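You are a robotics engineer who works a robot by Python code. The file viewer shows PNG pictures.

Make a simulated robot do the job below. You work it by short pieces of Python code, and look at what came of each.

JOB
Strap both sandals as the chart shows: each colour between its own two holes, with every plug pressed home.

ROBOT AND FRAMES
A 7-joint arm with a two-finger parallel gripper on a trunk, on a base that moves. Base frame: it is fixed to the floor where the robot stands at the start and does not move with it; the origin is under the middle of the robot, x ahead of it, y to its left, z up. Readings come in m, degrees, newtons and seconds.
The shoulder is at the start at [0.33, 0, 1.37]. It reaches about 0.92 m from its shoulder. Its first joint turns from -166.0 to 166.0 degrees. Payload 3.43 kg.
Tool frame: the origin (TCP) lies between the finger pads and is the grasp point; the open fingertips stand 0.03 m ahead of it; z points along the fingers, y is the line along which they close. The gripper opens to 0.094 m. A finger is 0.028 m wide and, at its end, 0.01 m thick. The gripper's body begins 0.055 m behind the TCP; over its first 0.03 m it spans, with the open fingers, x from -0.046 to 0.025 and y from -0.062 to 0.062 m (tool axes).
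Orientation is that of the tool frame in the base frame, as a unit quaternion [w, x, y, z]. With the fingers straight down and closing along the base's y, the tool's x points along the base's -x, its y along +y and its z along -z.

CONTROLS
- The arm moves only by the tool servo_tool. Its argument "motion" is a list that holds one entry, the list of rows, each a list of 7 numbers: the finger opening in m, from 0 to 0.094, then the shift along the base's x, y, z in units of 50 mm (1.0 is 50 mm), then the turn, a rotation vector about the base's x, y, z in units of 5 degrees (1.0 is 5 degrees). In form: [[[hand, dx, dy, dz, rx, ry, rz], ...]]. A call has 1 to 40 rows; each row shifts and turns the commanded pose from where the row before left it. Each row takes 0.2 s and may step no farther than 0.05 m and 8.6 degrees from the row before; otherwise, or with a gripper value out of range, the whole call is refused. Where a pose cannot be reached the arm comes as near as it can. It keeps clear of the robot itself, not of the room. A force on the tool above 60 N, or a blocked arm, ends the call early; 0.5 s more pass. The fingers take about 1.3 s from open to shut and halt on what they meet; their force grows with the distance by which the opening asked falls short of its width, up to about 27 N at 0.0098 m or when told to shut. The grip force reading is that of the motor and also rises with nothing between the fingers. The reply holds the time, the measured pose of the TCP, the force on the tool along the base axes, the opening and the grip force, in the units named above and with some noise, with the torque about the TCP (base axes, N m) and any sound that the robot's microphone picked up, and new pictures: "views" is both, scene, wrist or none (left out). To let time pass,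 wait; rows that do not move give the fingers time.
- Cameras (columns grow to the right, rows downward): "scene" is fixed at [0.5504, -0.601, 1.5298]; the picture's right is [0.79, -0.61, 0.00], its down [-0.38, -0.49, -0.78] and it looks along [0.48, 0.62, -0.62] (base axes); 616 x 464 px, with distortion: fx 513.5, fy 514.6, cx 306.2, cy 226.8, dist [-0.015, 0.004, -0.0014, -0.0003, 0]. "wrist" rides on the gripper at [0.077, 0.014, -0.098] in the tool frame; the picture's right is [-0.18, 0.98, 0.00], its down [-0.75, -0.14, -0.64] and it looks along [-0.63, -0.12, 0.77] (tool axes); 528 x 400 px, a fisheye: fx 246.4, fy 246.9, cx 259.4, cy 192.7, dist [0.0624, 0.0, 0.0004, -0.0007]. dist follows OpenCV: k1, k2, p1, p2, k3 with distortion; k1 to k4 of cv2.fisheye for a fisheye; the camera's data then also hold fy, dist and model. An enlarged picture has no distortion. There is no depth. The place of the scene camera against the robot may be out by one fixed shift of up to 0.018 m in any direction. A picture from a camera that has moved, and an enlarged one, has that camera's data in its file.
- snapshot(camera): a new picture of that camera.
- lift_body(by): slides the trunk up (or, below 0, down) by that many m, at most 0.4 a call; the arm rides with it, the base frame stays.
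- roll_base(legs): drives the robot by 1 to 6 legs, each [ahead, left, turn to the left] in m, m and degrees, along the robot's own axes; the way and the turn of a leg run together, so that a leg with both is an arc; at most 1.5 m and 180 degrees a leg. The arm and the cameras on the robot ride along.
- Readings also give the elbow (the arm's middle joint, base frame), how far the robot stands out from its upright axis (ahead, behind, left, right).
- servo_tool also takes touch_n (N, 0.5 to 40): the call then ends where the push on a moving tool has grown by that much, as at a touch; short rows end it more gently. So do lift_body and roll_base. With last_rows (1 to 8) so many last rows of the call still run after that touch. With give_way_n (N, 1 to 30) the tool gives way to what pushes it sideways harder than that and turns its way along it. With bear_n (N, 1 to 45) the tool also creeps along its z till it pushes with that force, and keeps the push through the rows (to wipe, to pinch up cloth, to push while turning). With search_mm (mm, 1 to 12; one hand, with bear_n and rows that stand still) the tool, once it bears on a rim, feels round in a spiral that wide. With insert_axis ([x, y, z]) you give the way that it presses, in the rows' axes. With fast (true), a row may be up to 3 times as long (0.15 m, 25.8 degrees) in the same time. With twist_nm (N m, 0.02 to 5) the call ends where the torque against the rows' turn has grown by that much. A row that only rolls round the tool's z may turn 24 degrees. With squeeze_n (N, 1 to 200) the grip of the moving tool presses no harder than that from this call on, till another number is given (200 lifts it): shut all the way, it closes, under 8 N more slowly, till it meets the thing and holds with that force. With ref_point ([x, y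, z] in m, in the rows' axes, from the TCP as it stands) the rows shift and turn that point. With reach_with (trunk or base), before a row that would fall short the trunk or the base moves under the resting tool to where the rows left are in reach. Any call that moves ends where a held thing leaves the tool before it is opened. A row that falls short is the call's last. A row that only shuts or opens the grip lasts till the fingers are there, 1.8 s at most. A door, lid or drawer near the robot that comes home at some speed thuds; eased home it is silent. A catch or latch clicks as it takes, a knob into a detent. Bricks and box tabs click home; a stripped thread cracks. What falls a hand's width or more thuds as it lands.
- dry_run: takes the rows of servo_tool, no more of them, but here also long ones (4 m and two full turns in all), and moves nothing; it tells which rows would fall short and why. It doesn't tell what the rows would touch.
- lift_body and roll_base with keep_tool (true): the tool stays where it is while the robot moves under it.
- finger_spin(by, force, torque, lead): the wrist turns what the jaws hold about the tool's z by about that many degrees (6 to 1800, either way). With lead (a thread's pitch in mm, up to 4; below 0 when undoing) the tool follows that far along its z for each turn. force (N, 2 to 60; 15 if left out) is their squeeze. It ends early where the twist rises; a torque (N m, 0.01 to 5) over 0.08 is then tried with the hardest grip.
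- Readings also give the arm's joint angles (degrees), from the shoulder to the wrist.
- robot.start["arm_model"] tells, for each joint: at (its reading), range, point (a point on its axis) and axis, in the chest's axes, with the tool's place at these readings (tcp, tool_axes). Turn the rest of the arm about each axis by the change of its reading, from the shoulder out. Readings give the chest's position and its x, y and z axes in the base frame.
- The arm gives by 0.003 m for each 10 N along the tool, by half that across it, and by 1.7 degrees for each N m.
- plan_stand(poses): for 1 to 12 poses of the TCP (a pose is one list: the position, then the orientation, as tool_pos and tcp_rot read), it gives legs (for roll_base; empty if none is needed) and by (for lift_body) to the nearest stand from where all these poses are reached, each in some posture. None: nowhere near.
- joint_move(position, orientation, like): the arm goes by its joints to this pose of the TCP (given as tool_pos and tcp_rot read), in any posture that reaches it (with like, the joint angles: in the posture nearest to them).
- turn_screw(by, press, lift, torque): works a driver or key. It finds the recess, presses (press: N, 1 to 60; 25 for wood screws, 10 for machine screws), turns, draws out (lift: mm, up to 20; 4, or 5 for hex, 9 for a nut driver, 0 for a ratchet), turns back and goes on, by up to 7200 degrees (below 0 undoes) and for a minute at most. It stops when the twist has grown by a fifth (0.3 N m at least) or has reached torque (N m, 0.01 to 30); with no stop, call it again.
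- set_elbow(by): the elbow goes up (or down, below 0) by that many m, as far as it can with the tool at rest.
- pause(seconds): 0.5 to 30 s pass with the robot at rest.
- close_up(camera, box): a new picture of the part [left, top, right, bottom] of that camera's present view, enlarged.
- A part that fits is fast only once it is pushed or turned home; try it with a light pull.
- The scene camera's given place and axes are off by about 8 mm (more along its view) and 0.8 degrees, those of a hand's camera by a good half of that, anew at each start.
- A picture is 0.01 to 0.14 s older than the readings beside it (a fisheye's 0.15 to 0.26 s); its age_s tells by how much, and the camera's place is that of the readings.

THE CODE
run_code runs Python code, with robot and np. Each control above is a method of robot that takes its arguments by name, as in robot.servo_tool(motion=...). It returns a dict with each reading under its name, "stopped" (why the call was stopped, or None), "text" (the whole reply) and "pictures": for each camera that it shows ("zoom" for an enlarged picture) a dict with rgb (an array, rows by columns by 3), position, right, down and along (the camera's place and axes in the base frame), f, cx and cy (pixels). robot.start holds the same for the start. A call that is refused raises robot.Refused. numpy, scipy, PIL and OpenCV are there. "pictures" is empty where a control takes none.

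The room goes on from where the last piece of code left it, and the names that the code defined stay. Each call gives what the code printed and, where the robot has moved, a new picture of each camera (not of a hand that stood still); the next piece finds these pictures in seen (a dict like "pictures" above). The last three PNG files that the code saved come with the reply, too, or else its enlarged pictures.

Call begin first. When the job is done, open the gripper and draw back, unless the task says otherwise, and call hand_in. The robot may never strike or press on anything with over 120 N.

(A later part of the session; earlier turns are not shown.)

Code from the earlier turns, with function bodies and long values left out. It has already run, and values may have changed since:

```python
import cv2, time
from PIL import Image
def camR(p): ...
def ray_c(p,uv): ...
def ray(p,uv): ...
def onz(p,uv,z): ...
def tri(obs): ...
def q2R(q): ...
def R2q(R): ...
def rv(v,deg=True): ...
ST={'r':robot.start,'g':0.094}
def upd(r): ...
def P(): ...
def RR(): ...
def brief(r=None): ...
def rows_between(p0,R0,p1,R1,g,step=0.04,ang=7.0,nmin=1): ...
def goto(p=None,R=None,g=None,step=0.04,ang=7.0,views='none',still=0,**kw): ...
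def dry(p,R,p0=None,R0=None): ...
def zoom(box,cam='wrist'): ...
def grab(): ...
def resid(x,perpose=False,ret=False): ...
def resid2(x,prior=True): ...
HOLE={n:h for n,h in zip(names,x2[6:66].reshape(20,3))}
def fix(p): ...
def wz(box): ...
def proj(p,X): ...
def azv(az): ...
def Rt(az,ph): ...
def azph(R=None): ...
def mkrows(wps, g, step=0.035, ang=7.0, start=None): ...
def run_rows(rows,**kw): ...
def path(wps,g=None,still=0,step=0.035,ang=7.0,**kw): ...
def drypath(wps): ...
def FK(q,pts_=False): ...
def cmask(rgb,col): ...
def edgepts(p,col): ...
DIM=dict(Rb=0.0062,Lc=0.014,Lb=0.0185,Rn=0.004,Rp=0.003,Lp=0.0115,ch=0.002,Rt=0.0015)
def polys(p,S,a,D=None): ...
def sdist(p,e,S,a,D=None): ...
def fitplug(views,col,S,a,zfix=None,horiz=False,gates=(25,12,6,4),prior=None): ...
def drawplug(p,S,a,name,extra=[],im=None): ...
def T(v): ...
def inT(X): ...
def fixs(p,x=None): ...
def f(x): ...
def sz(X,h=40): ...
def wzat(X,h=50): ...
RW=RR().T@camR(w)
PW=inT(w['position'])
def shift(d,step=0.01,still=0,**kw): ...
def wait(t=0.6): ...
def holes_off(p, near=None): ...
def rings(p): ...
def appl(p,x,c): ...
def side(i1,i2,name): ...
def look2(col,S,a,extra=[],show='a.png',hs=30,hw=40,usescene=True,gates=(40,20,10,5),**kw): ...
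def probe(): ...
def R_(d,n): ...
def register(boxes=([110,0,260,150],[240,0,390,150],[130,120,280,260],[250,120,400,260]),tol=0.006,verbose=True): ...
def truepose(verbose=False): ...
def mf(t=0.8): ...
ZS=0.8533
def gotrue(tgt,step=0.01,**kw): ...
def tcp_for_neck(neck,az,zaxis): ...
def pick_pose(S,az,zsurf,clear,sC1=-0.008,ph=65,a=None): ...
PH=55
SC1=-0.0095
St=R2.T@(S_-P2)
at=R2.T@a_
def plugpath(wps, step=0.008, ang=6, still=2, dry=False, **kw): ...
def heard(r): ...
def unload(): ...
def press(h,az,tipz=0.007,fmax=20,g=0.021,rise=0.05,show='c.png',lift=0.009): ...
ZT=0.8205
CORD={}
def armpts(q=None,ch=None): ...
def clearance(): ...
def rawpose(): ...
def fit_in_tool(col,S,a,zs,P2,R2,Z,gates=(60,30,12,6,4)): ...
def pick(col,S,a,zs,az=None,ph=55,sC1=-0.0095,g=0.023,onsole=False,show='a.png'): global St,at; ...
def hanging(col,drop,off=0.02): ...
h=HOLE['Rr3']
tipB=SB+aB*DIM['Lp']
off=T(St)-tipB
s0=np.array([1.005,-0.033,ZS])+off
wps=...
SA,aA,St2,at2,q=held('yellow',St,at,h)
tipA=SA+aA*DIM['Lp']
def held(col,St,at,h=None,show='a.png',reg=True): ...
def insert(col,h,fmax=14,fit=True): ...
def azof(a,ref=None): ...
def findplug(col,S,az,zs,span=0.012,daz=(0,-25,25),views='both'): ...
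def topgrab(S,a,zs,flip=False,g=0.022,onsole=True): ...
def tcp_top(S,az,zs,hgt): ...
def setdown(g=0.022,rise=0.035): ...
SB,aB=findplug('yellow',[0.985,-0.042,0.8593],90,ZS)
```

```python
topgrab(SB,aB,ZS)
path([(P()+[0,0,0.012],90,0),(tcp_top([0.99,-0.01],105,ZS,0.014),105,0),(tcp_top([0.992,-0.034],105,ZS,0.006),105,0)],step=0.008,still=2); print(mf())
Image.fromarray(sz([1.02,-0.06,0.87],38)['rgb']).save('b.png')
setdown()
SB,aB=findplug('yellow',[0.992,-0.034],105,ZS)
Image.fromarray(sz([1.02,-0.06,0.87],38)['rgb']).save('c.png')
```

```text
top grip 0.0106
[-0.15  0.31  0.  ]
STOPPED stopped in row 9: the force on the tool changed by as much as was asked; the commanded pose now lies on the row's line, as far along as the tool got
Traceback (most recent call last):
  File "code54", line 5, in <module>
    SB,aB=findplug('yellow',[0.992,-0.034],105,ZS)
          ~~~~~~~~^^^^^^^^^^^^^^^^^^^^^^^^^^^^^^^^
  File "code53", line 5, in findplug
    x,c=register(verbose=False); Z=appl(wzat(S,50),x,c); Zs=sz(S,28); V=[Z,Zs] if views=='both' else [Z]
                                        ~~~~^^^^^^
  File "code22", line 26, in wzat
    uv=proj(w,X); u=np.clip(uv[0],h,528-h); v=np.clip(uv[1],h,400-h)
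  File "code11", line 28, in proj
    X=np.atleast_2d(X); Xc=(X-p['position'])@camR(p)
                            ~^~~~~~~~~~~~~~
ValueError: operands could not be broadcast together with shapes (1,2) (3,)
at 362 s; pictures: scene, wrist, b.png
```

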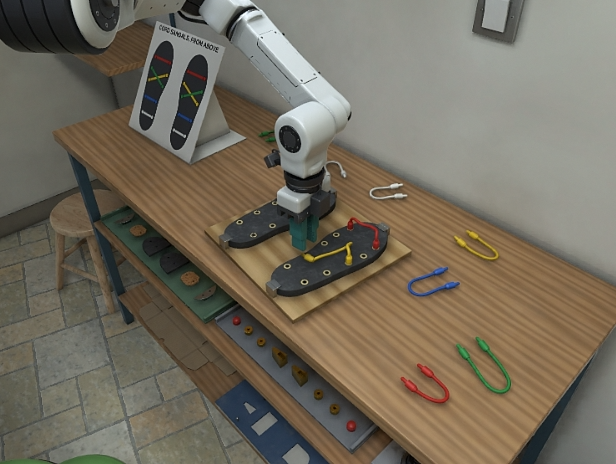

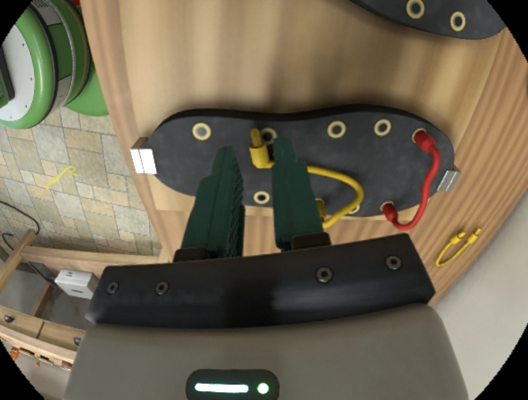

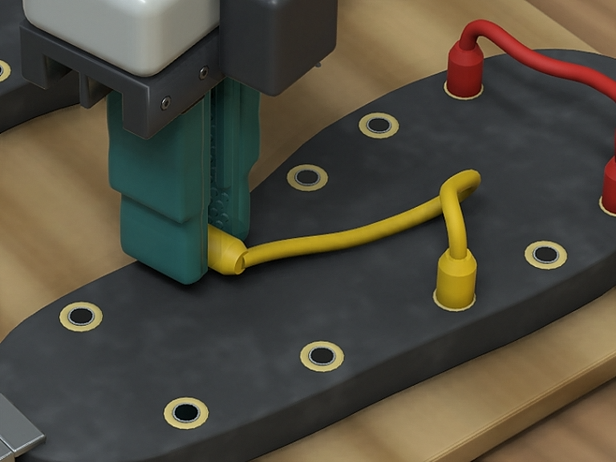

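```python
SB,aB=findplug('yellow',[0.992,-0.034,0.8593],105,ZS)
topgrab(SB,aB,ZS)
path([(P()+[0,0,0.008],105,0),(tcp_top([0.962,-0.047],160,ZS,0.006),160,0)],step=0.008,ang=5,still=2); print(mf())
setdown()
SB,aB=findplug('yellow',[0.962,-0.047,0.8593],160,ZS)
Image.fromarray(sz([1.02,-0.06,0.87],38)['rgb']).save('c.png')
az=azof(aB); pB=pick_pose(SB,az,ZS,0.0,SC1,PH,aB)
drypath([(pB+[0,0,0.06],az,20),(pB+[0,0,0.05],az,PH),(pB,az,PH)])
```

```text
plug [ 0.9923 -0.0374  0.8592] 104.1 (661, 1.0463082920078806)
top grip 0.0106
[-0.38 -0.19  0.43]
STOPPED stopped in row 9: the force on the tool changed by as much as was asked; the commanded pose now lies on the row's line, as far along as the tool got
plug [ 0.964  -0.0473  0.8591] 159.7 (725, 1.124647593920227)
6 every row is in reach
at 379 s; pictures: scene, wrist, a.png, c.png
```

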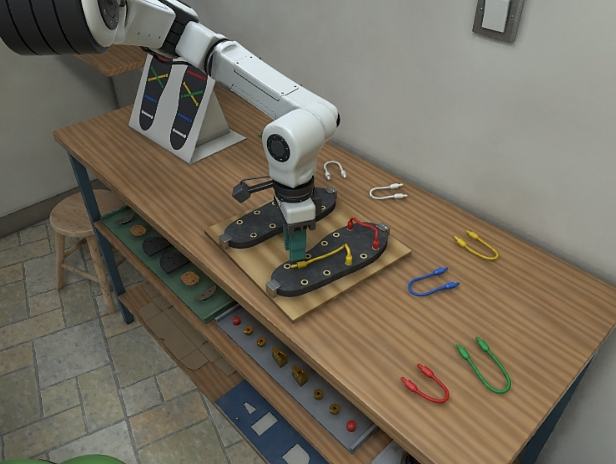

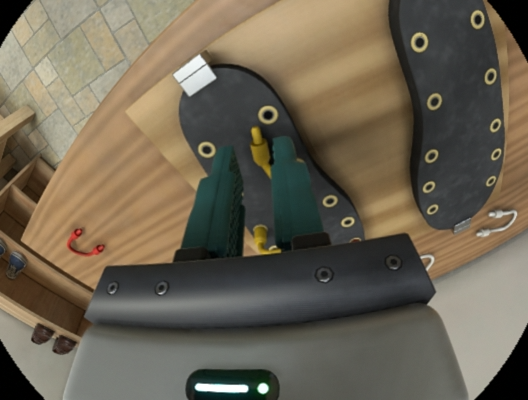

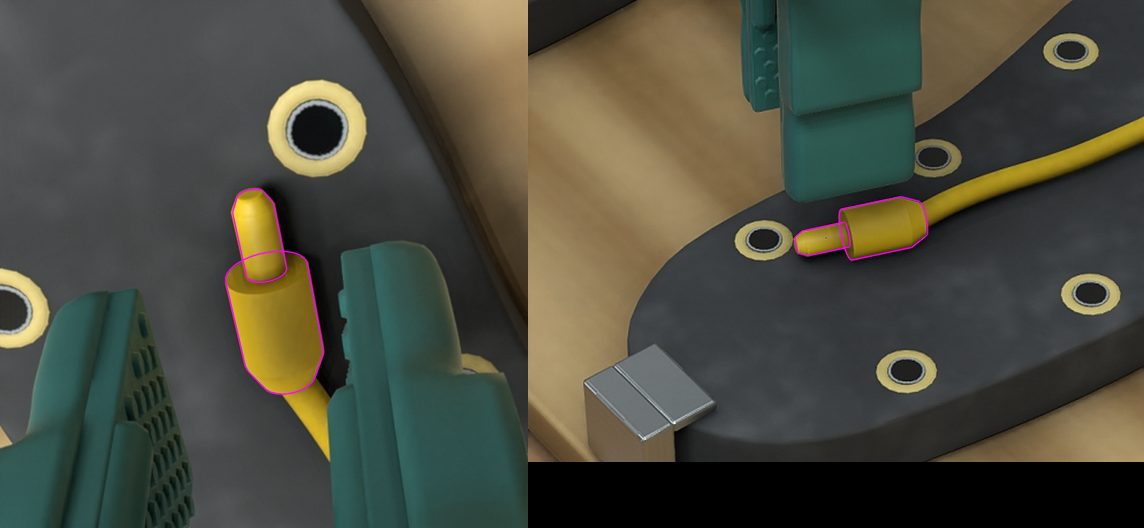

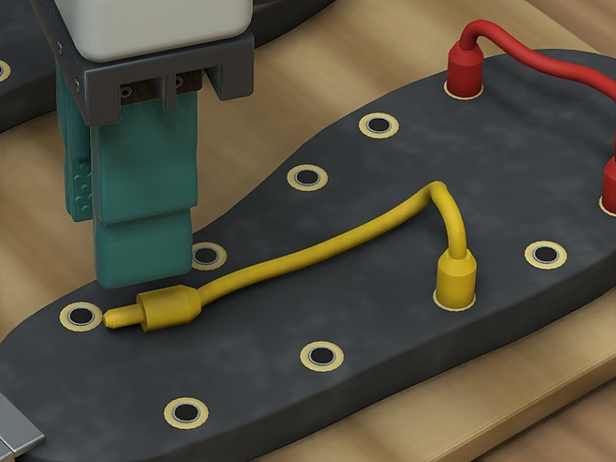

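```python
path([(pB+[0,0,0.06],az,20),(pB+[0,0,0.04],az,PH)],g=0.023,still=1); brief(); clearance()
pick('yellow',SB,aB,ZS,onsole=True); brief()
Image.fromarray(sz([1.04,-0.06,0.87],50)['rgb']).save('c.png')
```

```text
t 381.1 pos [0.9893, -0.0582, 0.9228] q [-0.457, 0.156, 0.872, 0.082] F [-0.2, 0.4, -0.3] w 0.0231 gf 0.0 J [-27.9, 65.6, 117.5, 69.9, -100.9, -106.0, -28.3] stop None
axis clearances: chart 0.349 wall 0.243 table 0.179 elbow [0.99 0.13 1.2 ] wrist [ 1.15 -0.12  1.04]
hover fit [ 0.9636 -0.0466  0.8593] moved [-0.3  0.7  0.2] 160.7 (425, 0.8728779685537025)
STOPPED stopped in row 9: the force on the tool changed by as much as was asked; the commanded pose now lies on the row's line, as far along as the tool got
C1 height at touch -1.9 True
touch fit s(C1) -9.9 lateral 2.8 (505, 1.2488592945320096)
STOPPED stopped in row 5: the force on the tool changed by as much as was asked; the commanded pose now lies on the row's line, as far along as the tool got
again: s(C1) -10.4 lateral -0.5 (611, 1.4930869260964403)
grip 0.0104 [-0.0018 -0.0005  0.0339] [0.5685 0.     0.8227]
t 393.4 pos [0.9886, -0.0538, 0.8812] q [-0.454, 0.15, 0.875, 0.078] F [0.5, -0.6, 1.3] w 0.0104 gf 27.3 J [-26.5, 61.8, 118.0, 62.8, -97.9, -104.0, -24.2] stop None
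at 393 s; pictures: scene, wrist, a.png, c.png
```

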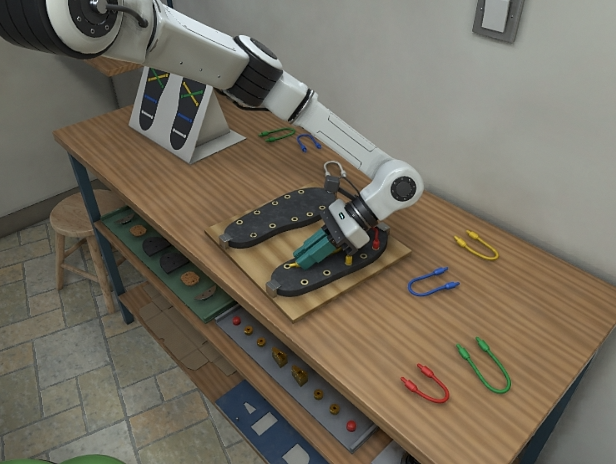

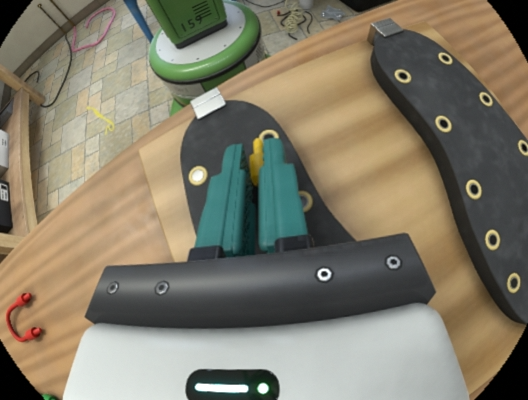

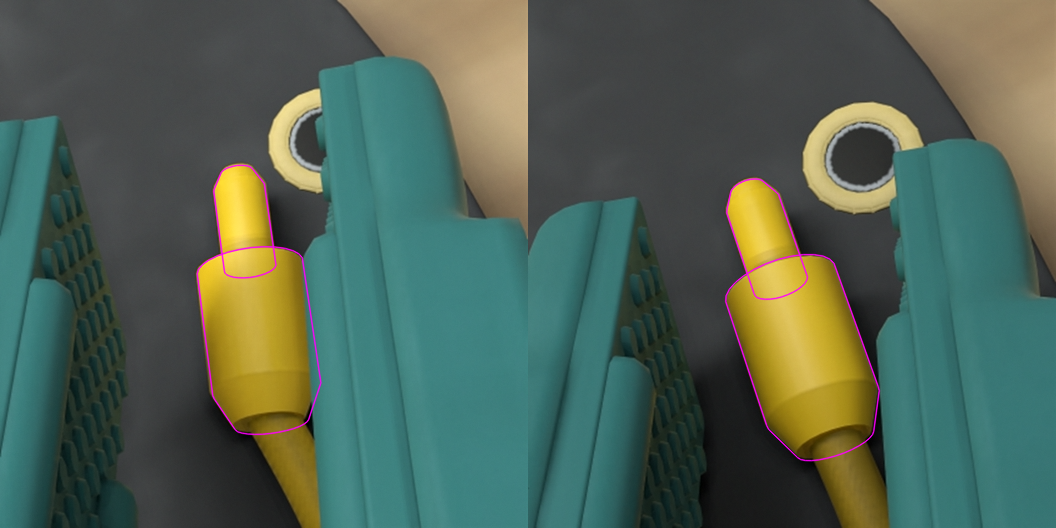

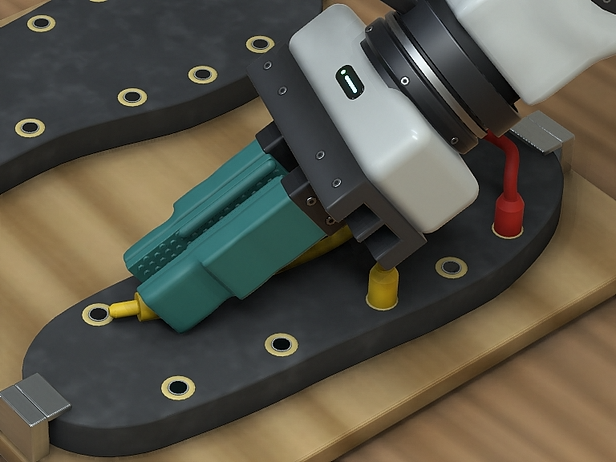

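```python
h=HOLE['Rl2']
wps=[(T(St)+[0,0,0.03],161,55),([1.0,-0.03,ZS+0.055],130,10),([1.05,-0.015,ZS+0.05],92,-30),(h+[0,0,0.04],90,-35),(h+[0,0,0.022],90,-35)]
plugpath(wps,dry=True); plugpath(wps); print(mf()); brief()
def held2(col,h):
    global St,at
    P2,R2,Z=truepose(True)
    S,a,q,Z,Zs=look2(col,P2+R2@St,R2@at,[h],hs=25,hw=35,gates=(25,12,6,4))
    print('St',St,'->',R2.T@(S-P2),'at',at,'->',R2.T@a,q,'tip',((S+a*DIM['Lp']-h)*1000).round(1),a)
    return R2.T@(S-P2),R2.T@a,q
St2,at2,q=held2('yellow',h)
Image.fromarray(sz([1.06,-0.05,0.88],42)['rgb']).save('c.png')
```

```text
32 every row is in reach
[0.04 0.26 0.22]
t 401.1 pos [1.0861, 0.0044, 0.903] q [0.213, 0.672, 0.676, -0.215] F [-0.4, 0.0, 0.9] w 0.0106 gf 27.3 J [-68.7, 64.9, 118.2, 87.0, -103.0, -50.8, 81.0] stop None
reg ['Lr2', 'Lr3', 'Rl2', 'Rl3'] [ 0.18  0.06  0.01 -0.35  0.75  0.88] rms 0.03
reg ['Lr2', 'Lr3', 'Rl2', 'Rl3'] [ 0.18  0.1  -0.02 -0.33  0.75  0.85] rms 0.039
St [-0.0022 -0.0005  0.0341] -> [-0.0012 -0.0003  0.0359] at [0.5685 0.     0.8227] -> [0.5942 0.0264 0.8039] (537, 1.1876946669359778) tip [ 2.1 -0.6  8.8] [ 0.0243  0.0277 -0.9993]
at 401 s; pictures: scene, wrist, a.png, c.png
```

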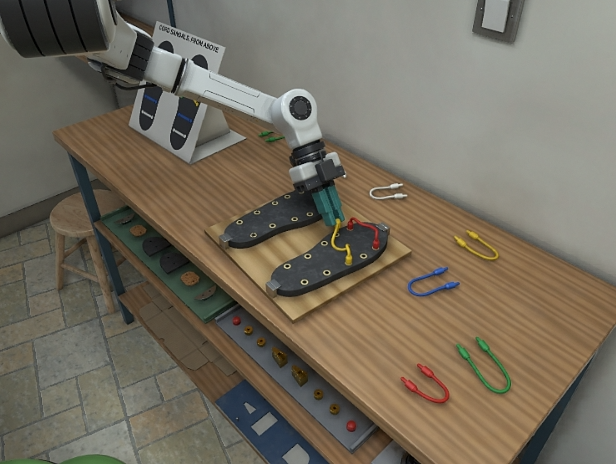

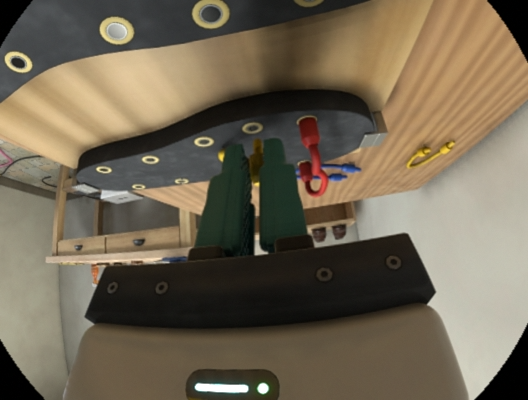

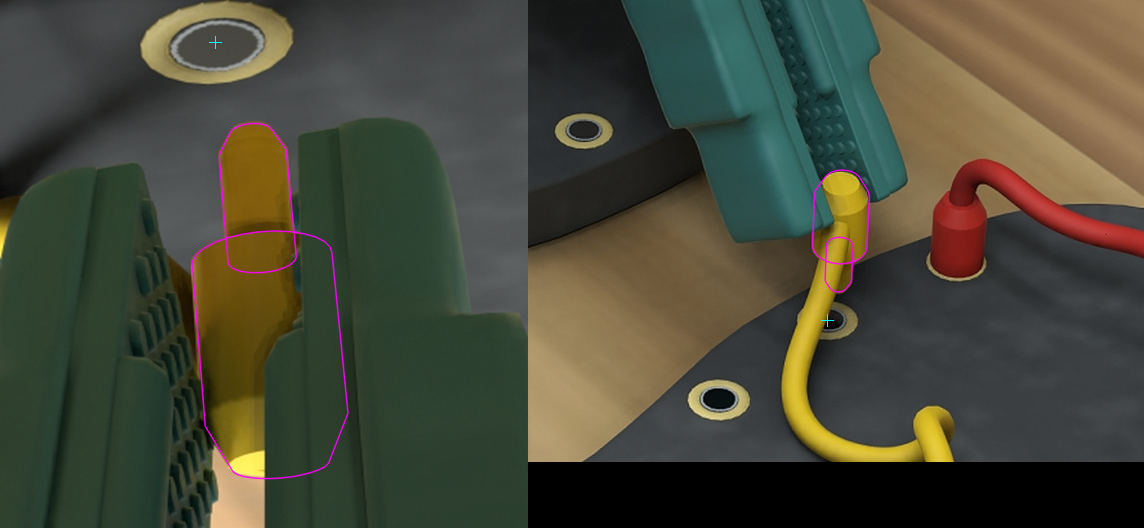

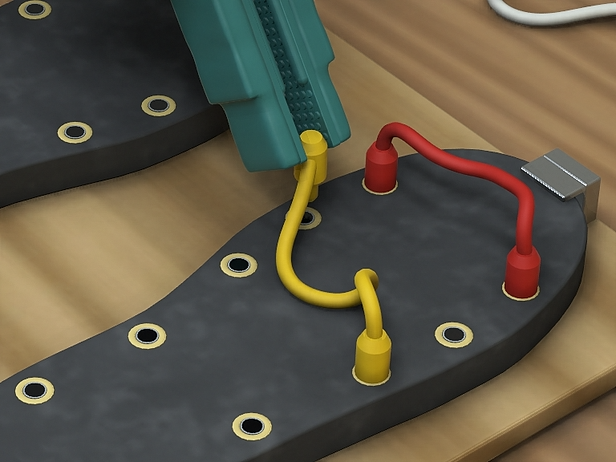

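```python
St=St2; at=(at+at2*[1,0,1])/2; at/=np.linalg.norm(at)
insert('yellow',h)
press(h,90,fmax=16.5)
```

```text
tip [ 2.2 -0.8  8.8] rings 3
tip [-0.1 -1.8  2.8] rings 3
tip [-0.2  0.5  3.4] rings 3
!! heard: snap
insert (F,depth) [(0.9, 1.4), (3.6, 3.0), (4.6, 3.9), (5.2, 5.6), (7.9, 6.4), (10.8, 7.4), (9.4, 10.6), (9.9, 11.8), (15.5, 12.0)] ['heard: snap'] F [ 0.24 -0.46 15.49]
press w 0.0108 (F,travel) [(3.0, 0.0), (8.3, 0.1), (13.0, 0.2), (18.2, 0.4)] [] tips at 5.9
at 434 s; pictures: scene, wrist, a.png, b.png, c.png
```

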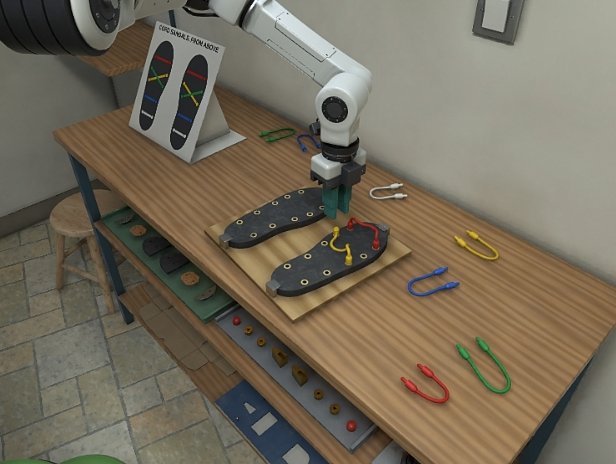

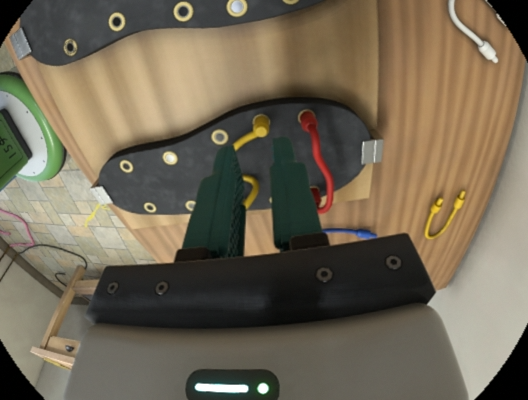

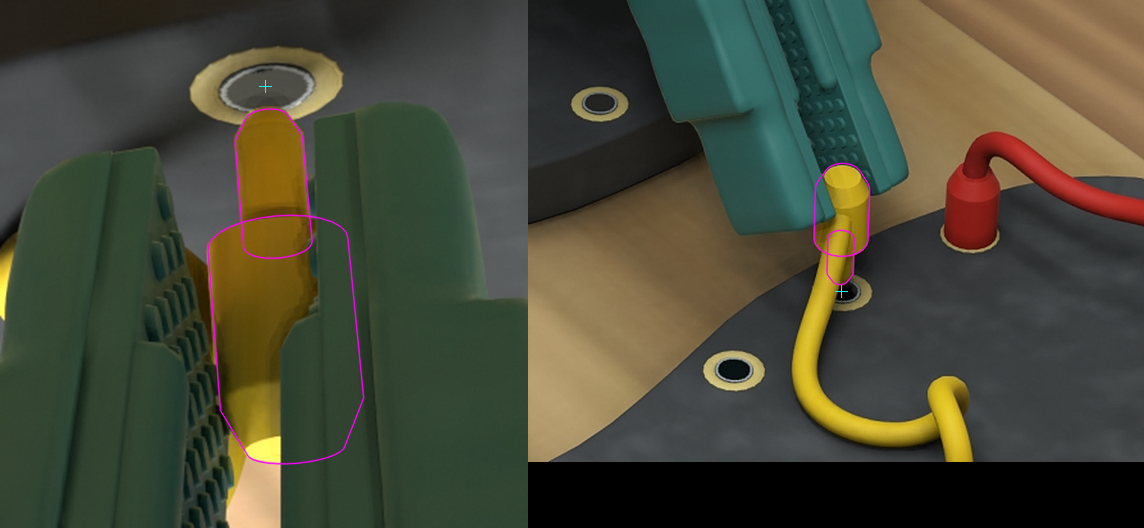

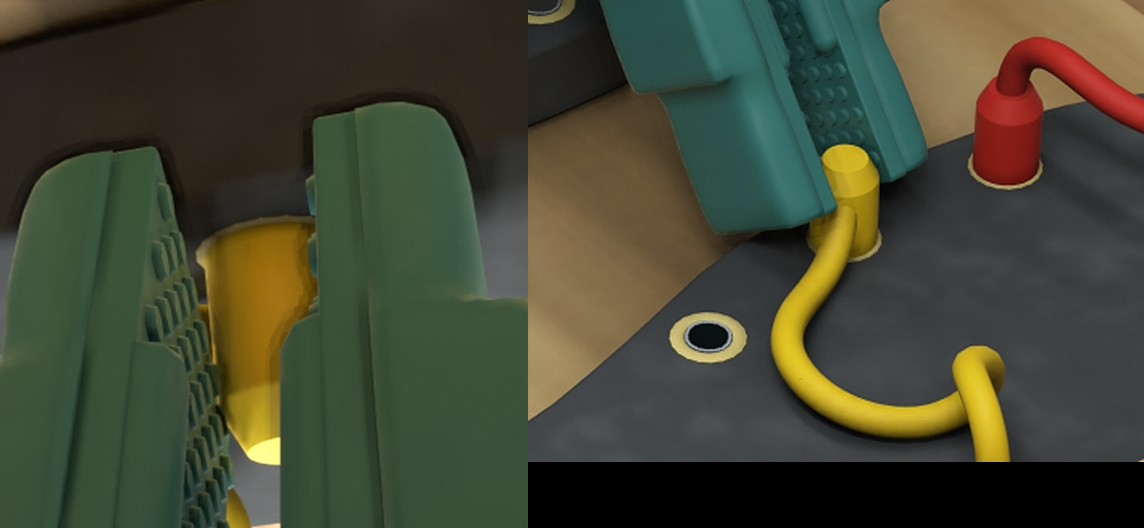

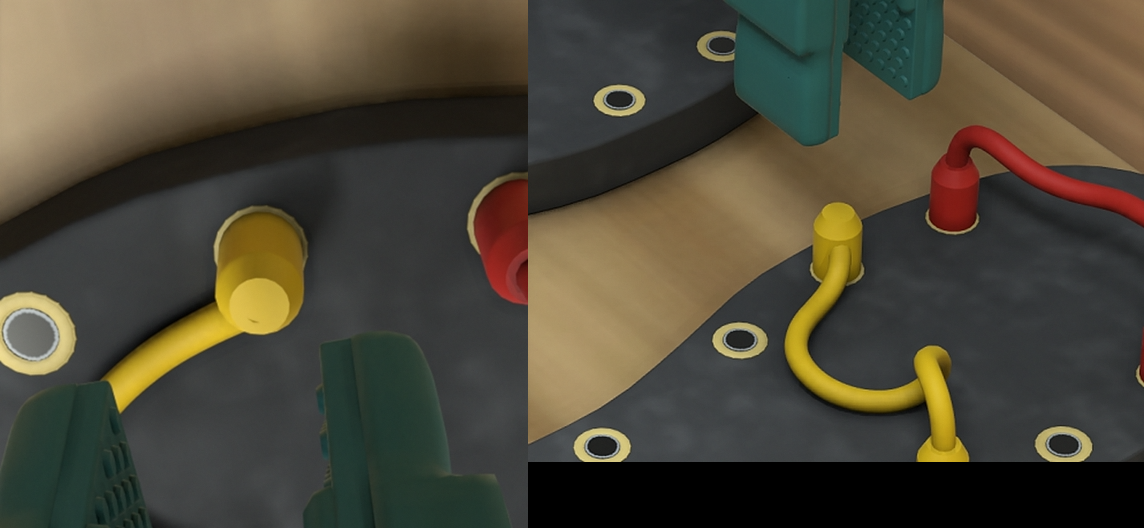

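```python
def topdown(p,z,xr,yr,res):
    xs=np.arange(xr[1],xr[0],-res); ys=np.arange(yr[1],yr[0],-res); X,Y=np.meshgrid(xs,ys,indexing='ij')
    Pw=np.c_[X.ravel(),Y.ravel(),np.full(X.size,z)]; uv=proj(p,Pw).astype(np.float32)
    bad=((Pw-p['position'])@p['along'])<0.02; uv[bad]=-5
    return cv2.remap(p['rgb'],uv[:,0].reshape(X.shape),uv[:,1].reshape(X.shape),cv2.INTER_LINEAR)
ims=[]
for pos,az,ph in (([0.95,-0.25,1.1],180,25),([0.95,0.2,1.1],180,25)):
    path([(P()+[0,0,0.05],*azph()),(pos,az,ph)],g=0.09,still=3); wait(0.5); brief()
    w=fix(robot.snapshot(camera='wrist')['pictures']['wrist'])
    im=topdown(w,0.0,(-0.4,1.2),(-1.2,1.2),0.004)
    for y in (-1,-0.5,0,0.5,1): cv2.line(im,(int((1.2-y)/0.004),0),(int((1.2-y)/0.004),400),(255,0,0),1)
    for x in (0,0.5,1): cv2.line(im,(0,int((1.2-x)/0.004)),(600,int((1.2-x)/0.004)),(255,0,0),1)
    ims.append(im)
Image.fromarray(np.vstack(ims)).save('a.png')
```

```text
t 438.5 pos [0.9516, -0.2501, 1.0993] q [-0.217, 0.003, 0.976, 0.002] F [-0.5, -0.4, 0.5] w 0.0899 gf 0.1 J [-17.9, 82.5, 101.4, 103.5, -105.1, -83.1, -83.2] stop None
t 442.7 pos [0.9497, 0.2017, 1.0995] q [-0.214, 0.0, 0.977, 0.0] F [-0.6, -0.4, -0.2] w 0.0899 gf 0.0 J [-85.3, 82.4, 100.0, 109.0, -90.0, -105.5, -25.8] stop None
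at 443 s; pictures: scene, wrist, a.png
```

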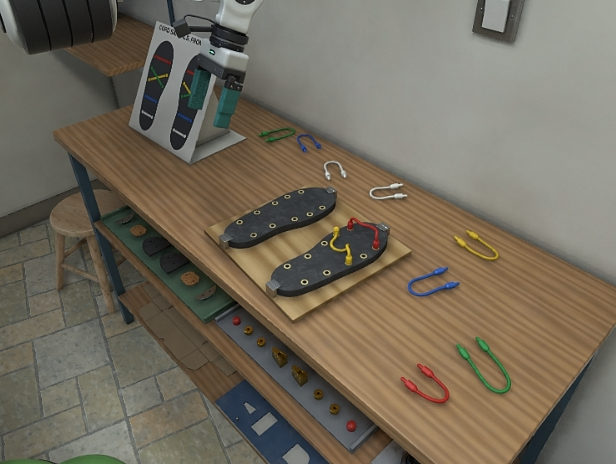

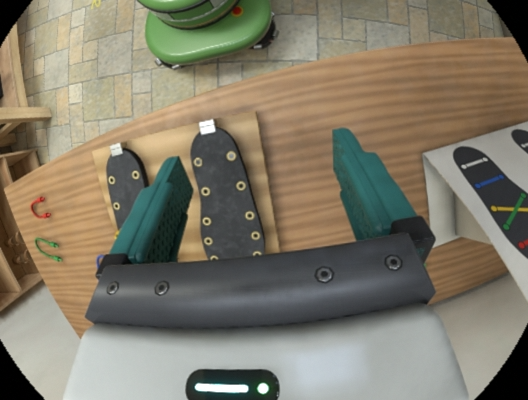

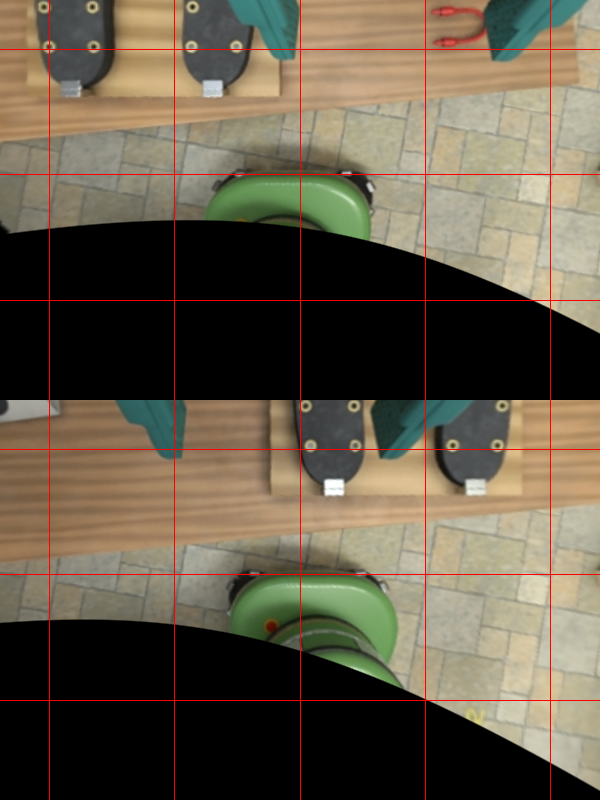

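```python
path([([1.0,0.05,1.08],150,0)],g=0.024,still=2)
r=upd(robot.roll_base(legs=[[0.05,-0.22,0]])); print(r['text'])
SA,aA=CORD['G1'][0]; az=73
pA=pick_pose(SA,az,ZT,0.04,SC1,PH,aA)
wps=[([1.05,-0.3,1.02],az,10),(pA+[0,0,0.03],az,PH)]
d=drypath(wps+[(pA-[0,0,0.04],az,PH)])
if 'every row' in d['text']:
    path(wps,still=2); brief(); clearance()
    pick('green',SA,aA,ZT)
    shift([0,0,0.03],0.008); wait(0.5)
    S_,a_,St2,at2,q=held('green',St,at,None,show='b.png',reg=False); print(St2,at2,q); brief()
```

```text
time_s: 446.5
tool_pos: [1.0498, -0.174, 1.0793]
tcp_rot: [-0.002, 0.259, 0.966, 0.001]
wrist_force: [0.3, -0.4, -0.7]
wrist_torque: [0.03, -0.02, 0.0]
gripper_width: 0.0239
grip_force: 0.0
joint angles: [-71.2, 80.2, 98.1, 125.7, -77.4, -89.4, -25.2]
elbow: [0.885, 0.1114, 1.2992]
trunk travel left (down, up): [-0.561, 0.049]
robot x, y, heading: [0.4054, -0.2188, -0.2]
stands out: [0.747, 0.45, 0.408, 0.331]
chest position: [0.7334, -0.2221, 1.3653]
chest axes: [[1.0, -0.0008, -0.0002], [0.0008, 1.0, 0.0], [0.0002, 0.0, 1.0]]
11 every row is in reach
t 450.9 pos [1.0693, -0.373, 0.9204] q [-0.277, 0.713, 0.527, 0.371] F [-0.5, 0.0, 0.1] w 0.0239 gf 0.1 J [5.4, 74.6, 125.5, 82.6, -68.3, -108.5, 8.1] stop None
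axis clearances: chart 0.741 wall 0.284 table 0.177 elbow [ 1.08 -0.29  1.25] wrist [ 1.02 -0.54  1.04]
hover fit [ 1.0761 -0.3526  0.8265] moved [-0.8 -3.7  0. ] 75.5 (466, 1.0372871230606884)
STOPPED stopped in row 8: the force on the tool changed by as much as was asked; the commanded pose now lies on the row's line, as far along as the tool got
C1 height at touch -1.4 True
touch fit s(C1) -9.3 lateral -0.3 (671, 1.3667632167254842)
grip 0.0107 [-0.0037 -0.0005  0.034 ] [0.5833 0.     0.8123]
[-0.0038 -0.0002  0.0346] [ 0.5803 -0.1072  0.8074] (396, 2.375846710839097)
t 462.1 pos [1.0677, -0.3777, 0.8783] q [-0.283, 0.701, 0.543, 0.366] F [0.3, 0.4, 0.8] w 0.0107 gf 26.6 J [7.3, 69.7, 125.4, 74.4, -66.5, -106.2, 9.3] stop None
at 462 s; pictures: scene, wrist, a.png, b.png
```

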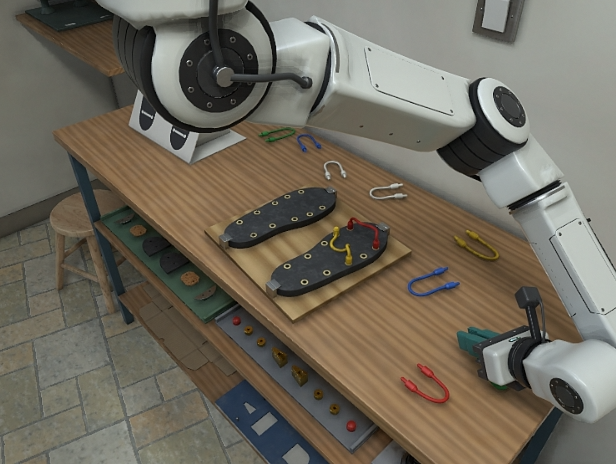

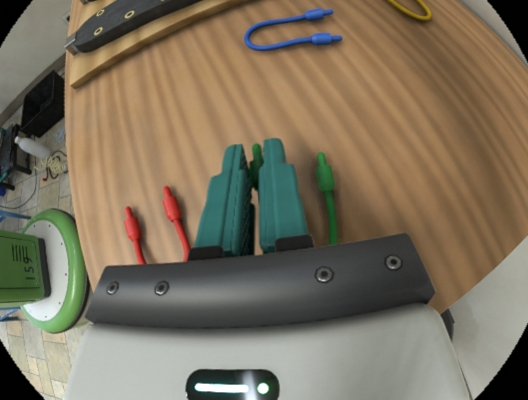

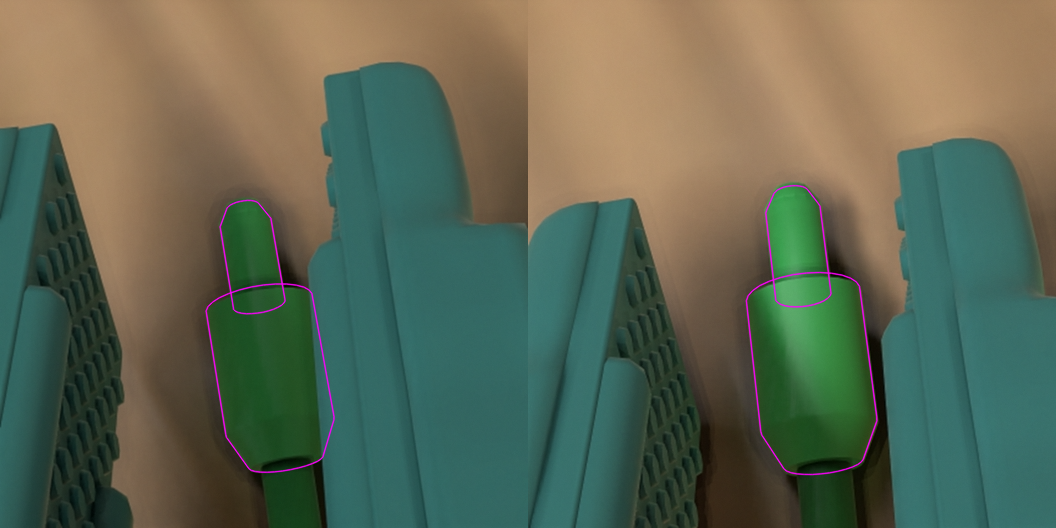

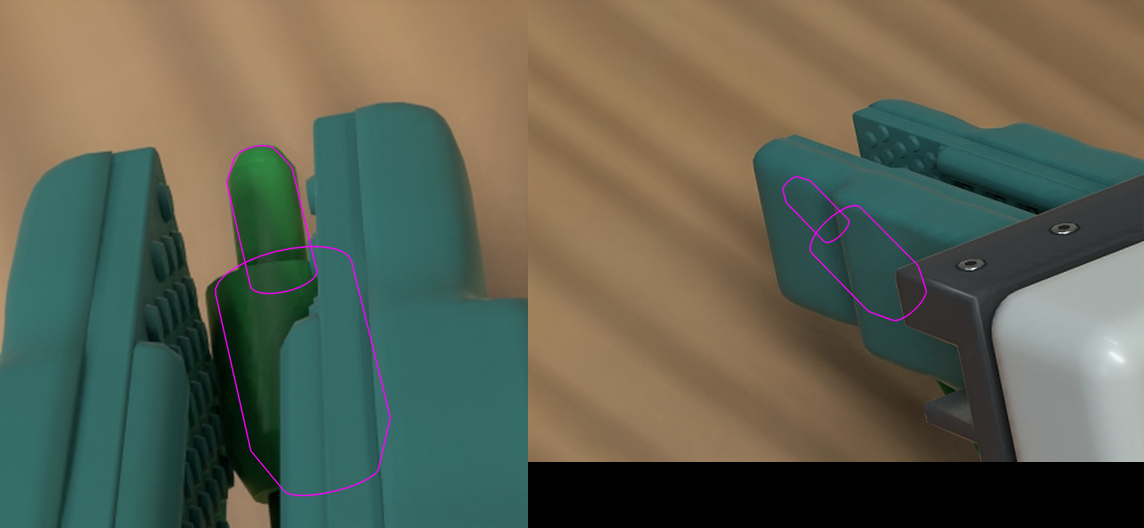

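```python
St=np.array([-0.0039,-0.0008,0.0342]); at=np.array([0.58,0,0.8146])
wps=[(P()+[0,0,0.18],75,50),([1.03,-0.2,1.08],120,0),([0.97,-0.1,1.07],255,-35)]
d=drypath(wps+[([0.94,-0.085,1.03],255,-35),([1.078,-0.12,0.885],265,-35)])
r=path(wps,still=3); brief(); clearance(); wait(2)
SB,aB=hanging('green',0.13)
```

```text
22 would fall short: row 14, 15, 16, 17, 18, 19, 20 (row 14: the arm would meet the robot's body; short by 0.004 m and 5.0 degrees; another posture of the arm reaches the last pose; with reach_with the robot looks for a place from which the rows are in reach)
!! out of reach, approached as far as the arm can: row 28 (row 28: the arm would meet the robot's body; short by 0.004 m and 5.0 degrees)
t 468.6 pos [0.9964, -0.1427, 1.0768] q [0.17, -0.135, 0.976, 0.024] F [-0.1, 0.7, -0.7] w 0.0107 gf 27.0 J [-85.6, 81.0, 104.3, 146.3, -53.9, -85.6, -78.4] stop None
axis clearances: chart 0.415 wall 0.436 table 0.382 elbow [0.8  0.14 1.3 ] wrist [ 0.93 -0.16  1.27]
hang offset [  26.6    5.2 -134.9] [-0.071   0.0324 -0.997 ] (369, 1.0825573261610895)
at 471 s; pictures: scene, wrist, a.png
```

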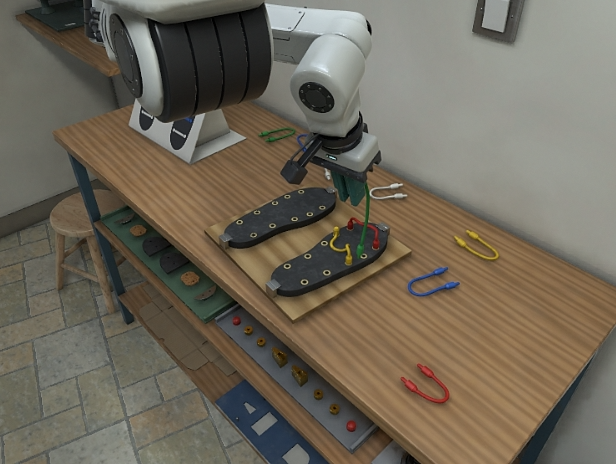

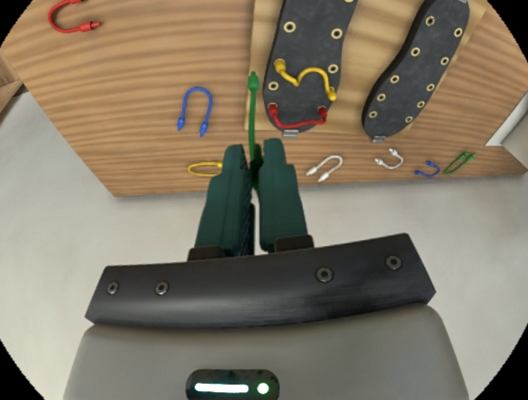

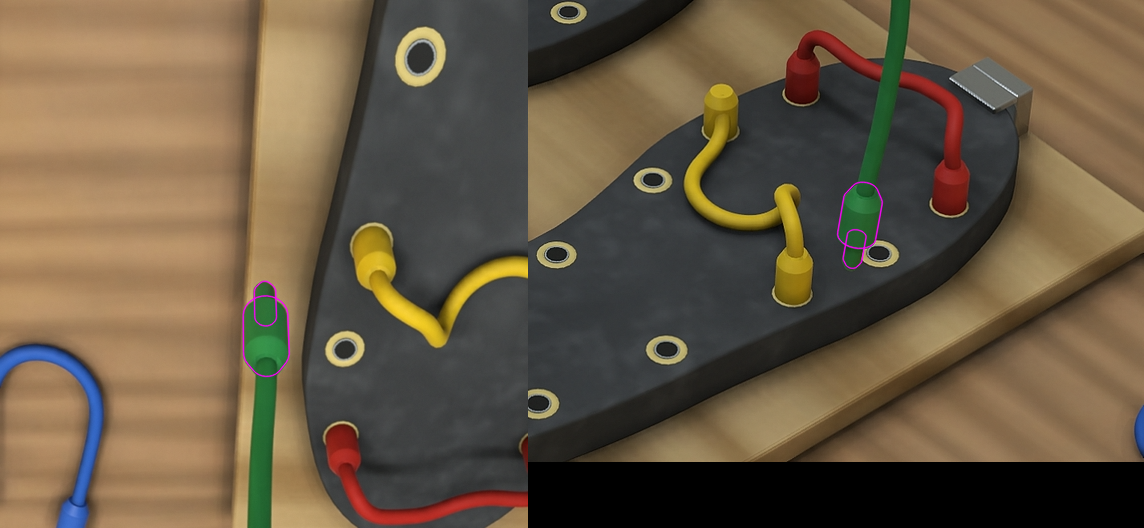

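```python
def safe(wps,extra=[],**kw):
    d=drypath(wps+extra)
    if 'every row' not in d['text']: raise RuntimeError('not in reach')
    return path(wps,**kw)
def base_to(x,y,keep=False):
    bx,by,bh=ST['r']['robot x, y, heading']; d=rv([0,0,-bh])@np.array([x-bx,y-by,0])
    kw={'keep_tool':True} if keep else {}
    r=upd(robot.roll_base(legs=[[float(d[0]),float(d[1]),0]],**kw)); print('base',r['robot x, y, heading'],r['stopped']); brief()
base_to(0.34,-0.03,True)
safe([([0.97,-0.1,1.07],255,-35)],[([0.94,-0.085,1.03],255,-35),([1.078,-0.12,0.885],262,-35)],still=3); brief(); wait(2)
SB,aB=hanging('green',0.13)
```

```text
base [0.336, -0.035, -0.3] None
t 475.3 pos [0.9969, -0.1461, 1.0765] q [0.172, -0.135, 0.976, 0.021] F [0.5, -0.7, 0.2] w 0.0107 gf 27.0 J [-41.7, 68.4, 92.8, 132.4, -51.8, -106.4, -100.0] stop None
9 would fall short: row 6 (row 6: joint 6, 7 at its end (1 is at the shoulder); short by 0.027 m and 0.0 degrees; another posture of the arm reaches the last pose; with reach_with the robot looks for a place from which the rows are in reach)
Traceback (most recent call last):
  File "code62", line 10, in <module>
    safe([([0.97,-0.1,1.07],255,-35)],[([0.94,-0.085,1.03],255,-35),([1.078,-0.12,0.885],262,-35)],still=3); brief(); wait(2)
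    ~~~~^^^^^^^^^^^^^^^^^^^^^^^^^^^^^^^^^^^^^^^^^^^^^^^^^^^^^^^^^^^^^^^^^^^^^^^^^^^^^^^^^^^^^^^^^^^^^^^^^^^
  File "code62", line 3, in safe
    if 'every row' not in d['text']: raise RuntimeError('not in reach')
                                     ^^^^^^^^^^^^^^^^^^^^^^^^^^^^^^^^^^
RuntimeError: not in reach
at 475 s; pictures: scene, wrist
```

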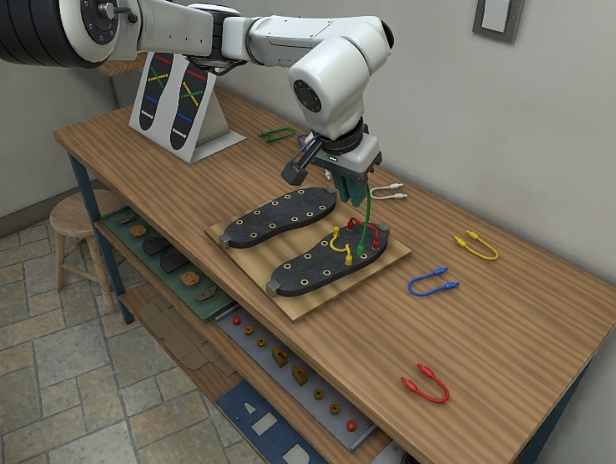

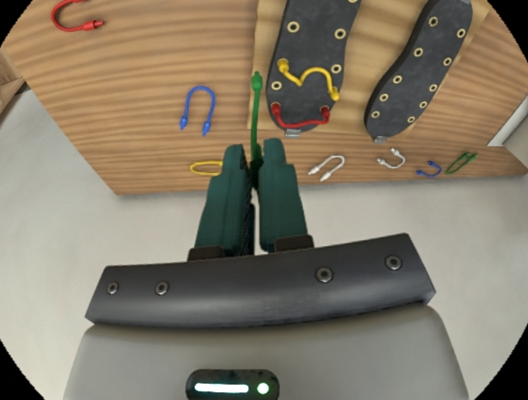

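```python
def pdry(wps):
    az0,ph0=azph(); out=[(np.array(s)-Rt(az,ph)@St,az,ph) for s,az,ph in wps]
    d=drypath(out)
    if 'every row' not in d['text']: raise RuntimeError('not in reach')
h=HOLE['Rr2']
w0=[([0.935,-0.06,ZS+0.165],222,-33)]
pdry(w0+[([0.97,-0.07,ZS+0.12],230,-35),(h+[-0.03,0,0.06],250,-35),(h+[0,0,0.0],262,-35)])
plugpath(w0,step=0.02); wait(2); brief()
SB,aB=hanging('green',0.135); print(SB+aB*DIM['Lp']-[0,0,ZS])
```

```text
7 every row is in reach
t 479.0 pos [0.9168, -0.0746, 1.0438] q [0.263, -0.344, 0.896, 0.1] F [1.0, 0.1, -0.5] w 0.0107 gf 26.8 J [-35.1, 77.9, 115.1, 143.0, -47.4, -114.5, -151.1] stop None
hang offset [  11.5   25.1 -138.2] [-0.1945 -0.0021 -0.9809] (419, 1.081176256242714)
[ 0.9428 -0.0357  0.0142]
at 479 s; pictures: scene, wrist, a.png
```

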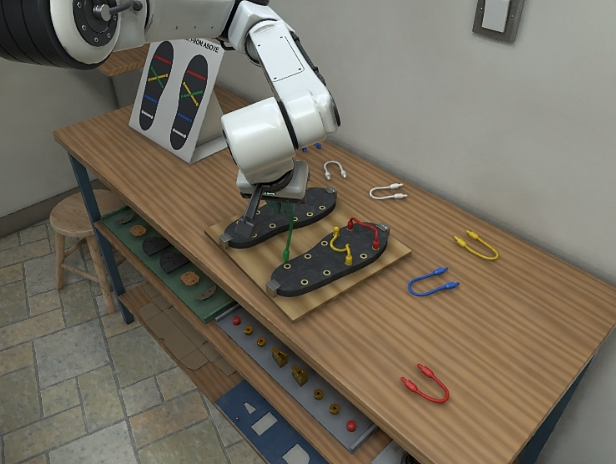

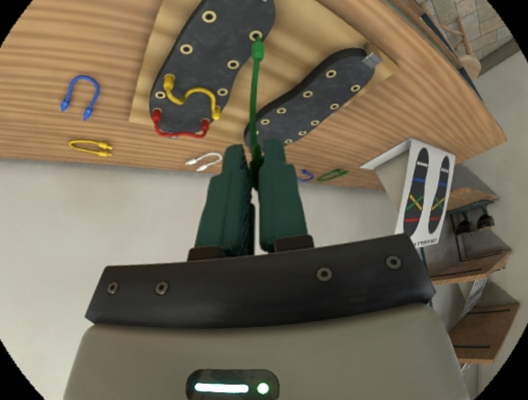

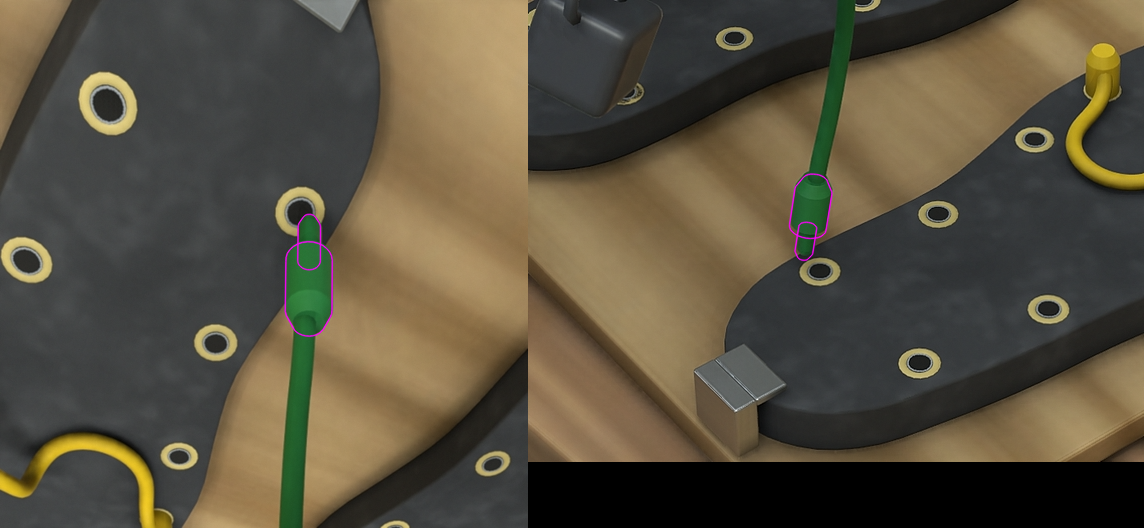

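```python
s0=T(St)+[-0.003,-0.014,-0.014]
wps=[(s0+[0,0,0.004],222,-33),(s0+[0.012,-0.002,-0.004],223,-34),(s0+[0.024,-0.004,-0.014],225,-35),(s0+[0.04,-0.007,-0.03],230,-35),(h+[-0.045,0,0.085],248,-35),(h+[-0.004,0,0.06],264,-35),(h+[0,0,0.022],266,-35)]
pdry(wps+[(h,266,-35)])
plugpath(wps,step=0.006); wait(0.6); brief()
P2,R2,Z=truepose(True); SA,aA=P2+R2@St,R2@at; print((SA+aA*DIM['Lp']-h)*1000)
side(drawplug(Z,SA,aA,None,[h]),sz([1.03,-0.06,0.87],45)['rgb'],'b.png')
```

```text
10 every row is in reach
t 489.3 pos [1.0839, -0.1202, 0.8997] q [0.219, -0.649, 0.698, 0.208] F [0.8, -0.5, -0.3] w 0.0107 gf 27.7 J [-20.6, 66.3, 108.4, 81.1, -53.6, -101.9, -155.6] stop None
reg ['Rr2', 'Rr4'] [ 0.01  0.   -0.01  0.75  2.58  0.77] rms 0.005
[ 1.002   1.1385 10.3027]
at 489 s; pictures: scene, wrist, b.png
```

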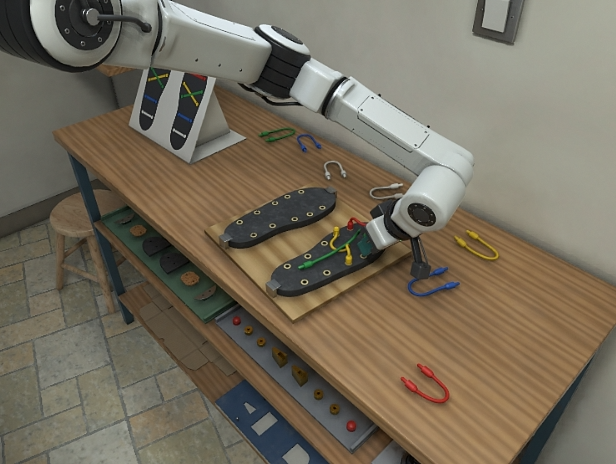

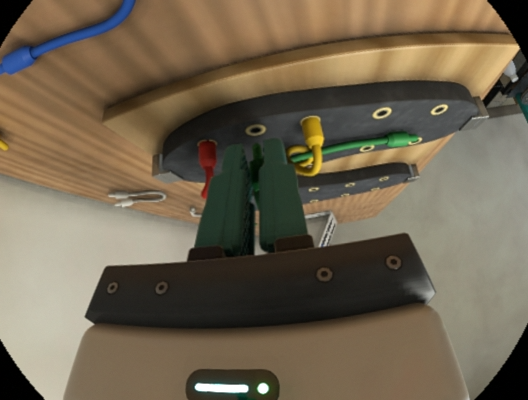

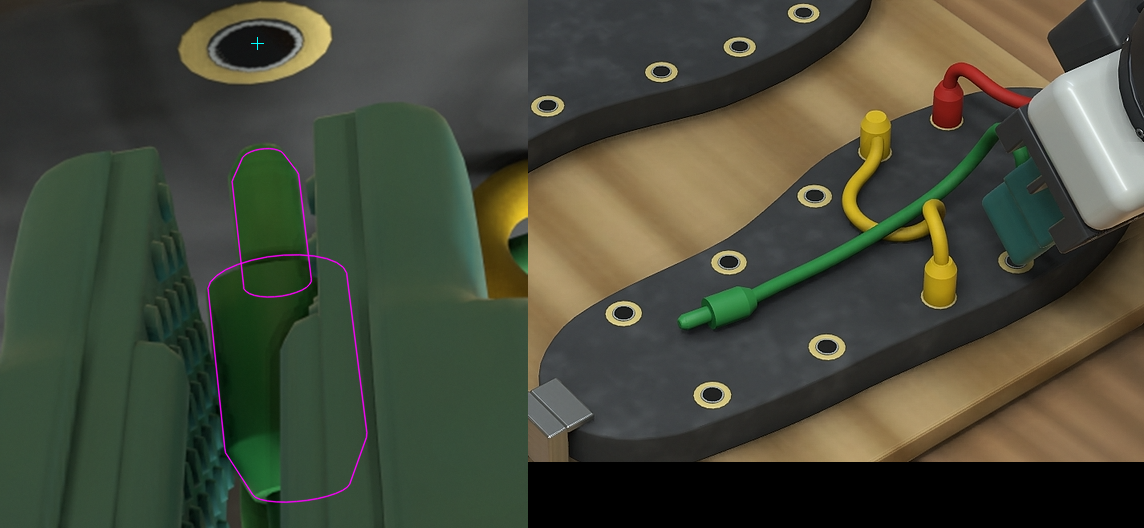

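```python
insert('green',h,fit=False,fmax=12.5)
press(h,266,fmax=16.5,rise=0.07)
```

```text
tip [ 1.   1.2 10.3] rings 2
tip [-0.5 -1.6  3.8] rings 2
tip [-0.  -0.3  2.7] rings 2
insert (F,depth) [(-0.0, 1.1), (0.7, 2.8), (3.0, 4.9), (3.8, 5.6), (7.1, 7.4), (10.0, 8.2), (14.6, 9.1)] [] F [-0.62  2.34 14.6 ]
!! heard: snap
press w 0.0107 (F,travel) [(4.0, 0.1), (8.7, 0.1), (8.8, 2.4), (9.1, 4.2), (11.6, 4.4), (16.1, 4.5), (20.0, 4.9)] ['heard: snap'] tips at 1.5
at 523 s; pictures: scene, wrist, a.png, b.png, c.png
```

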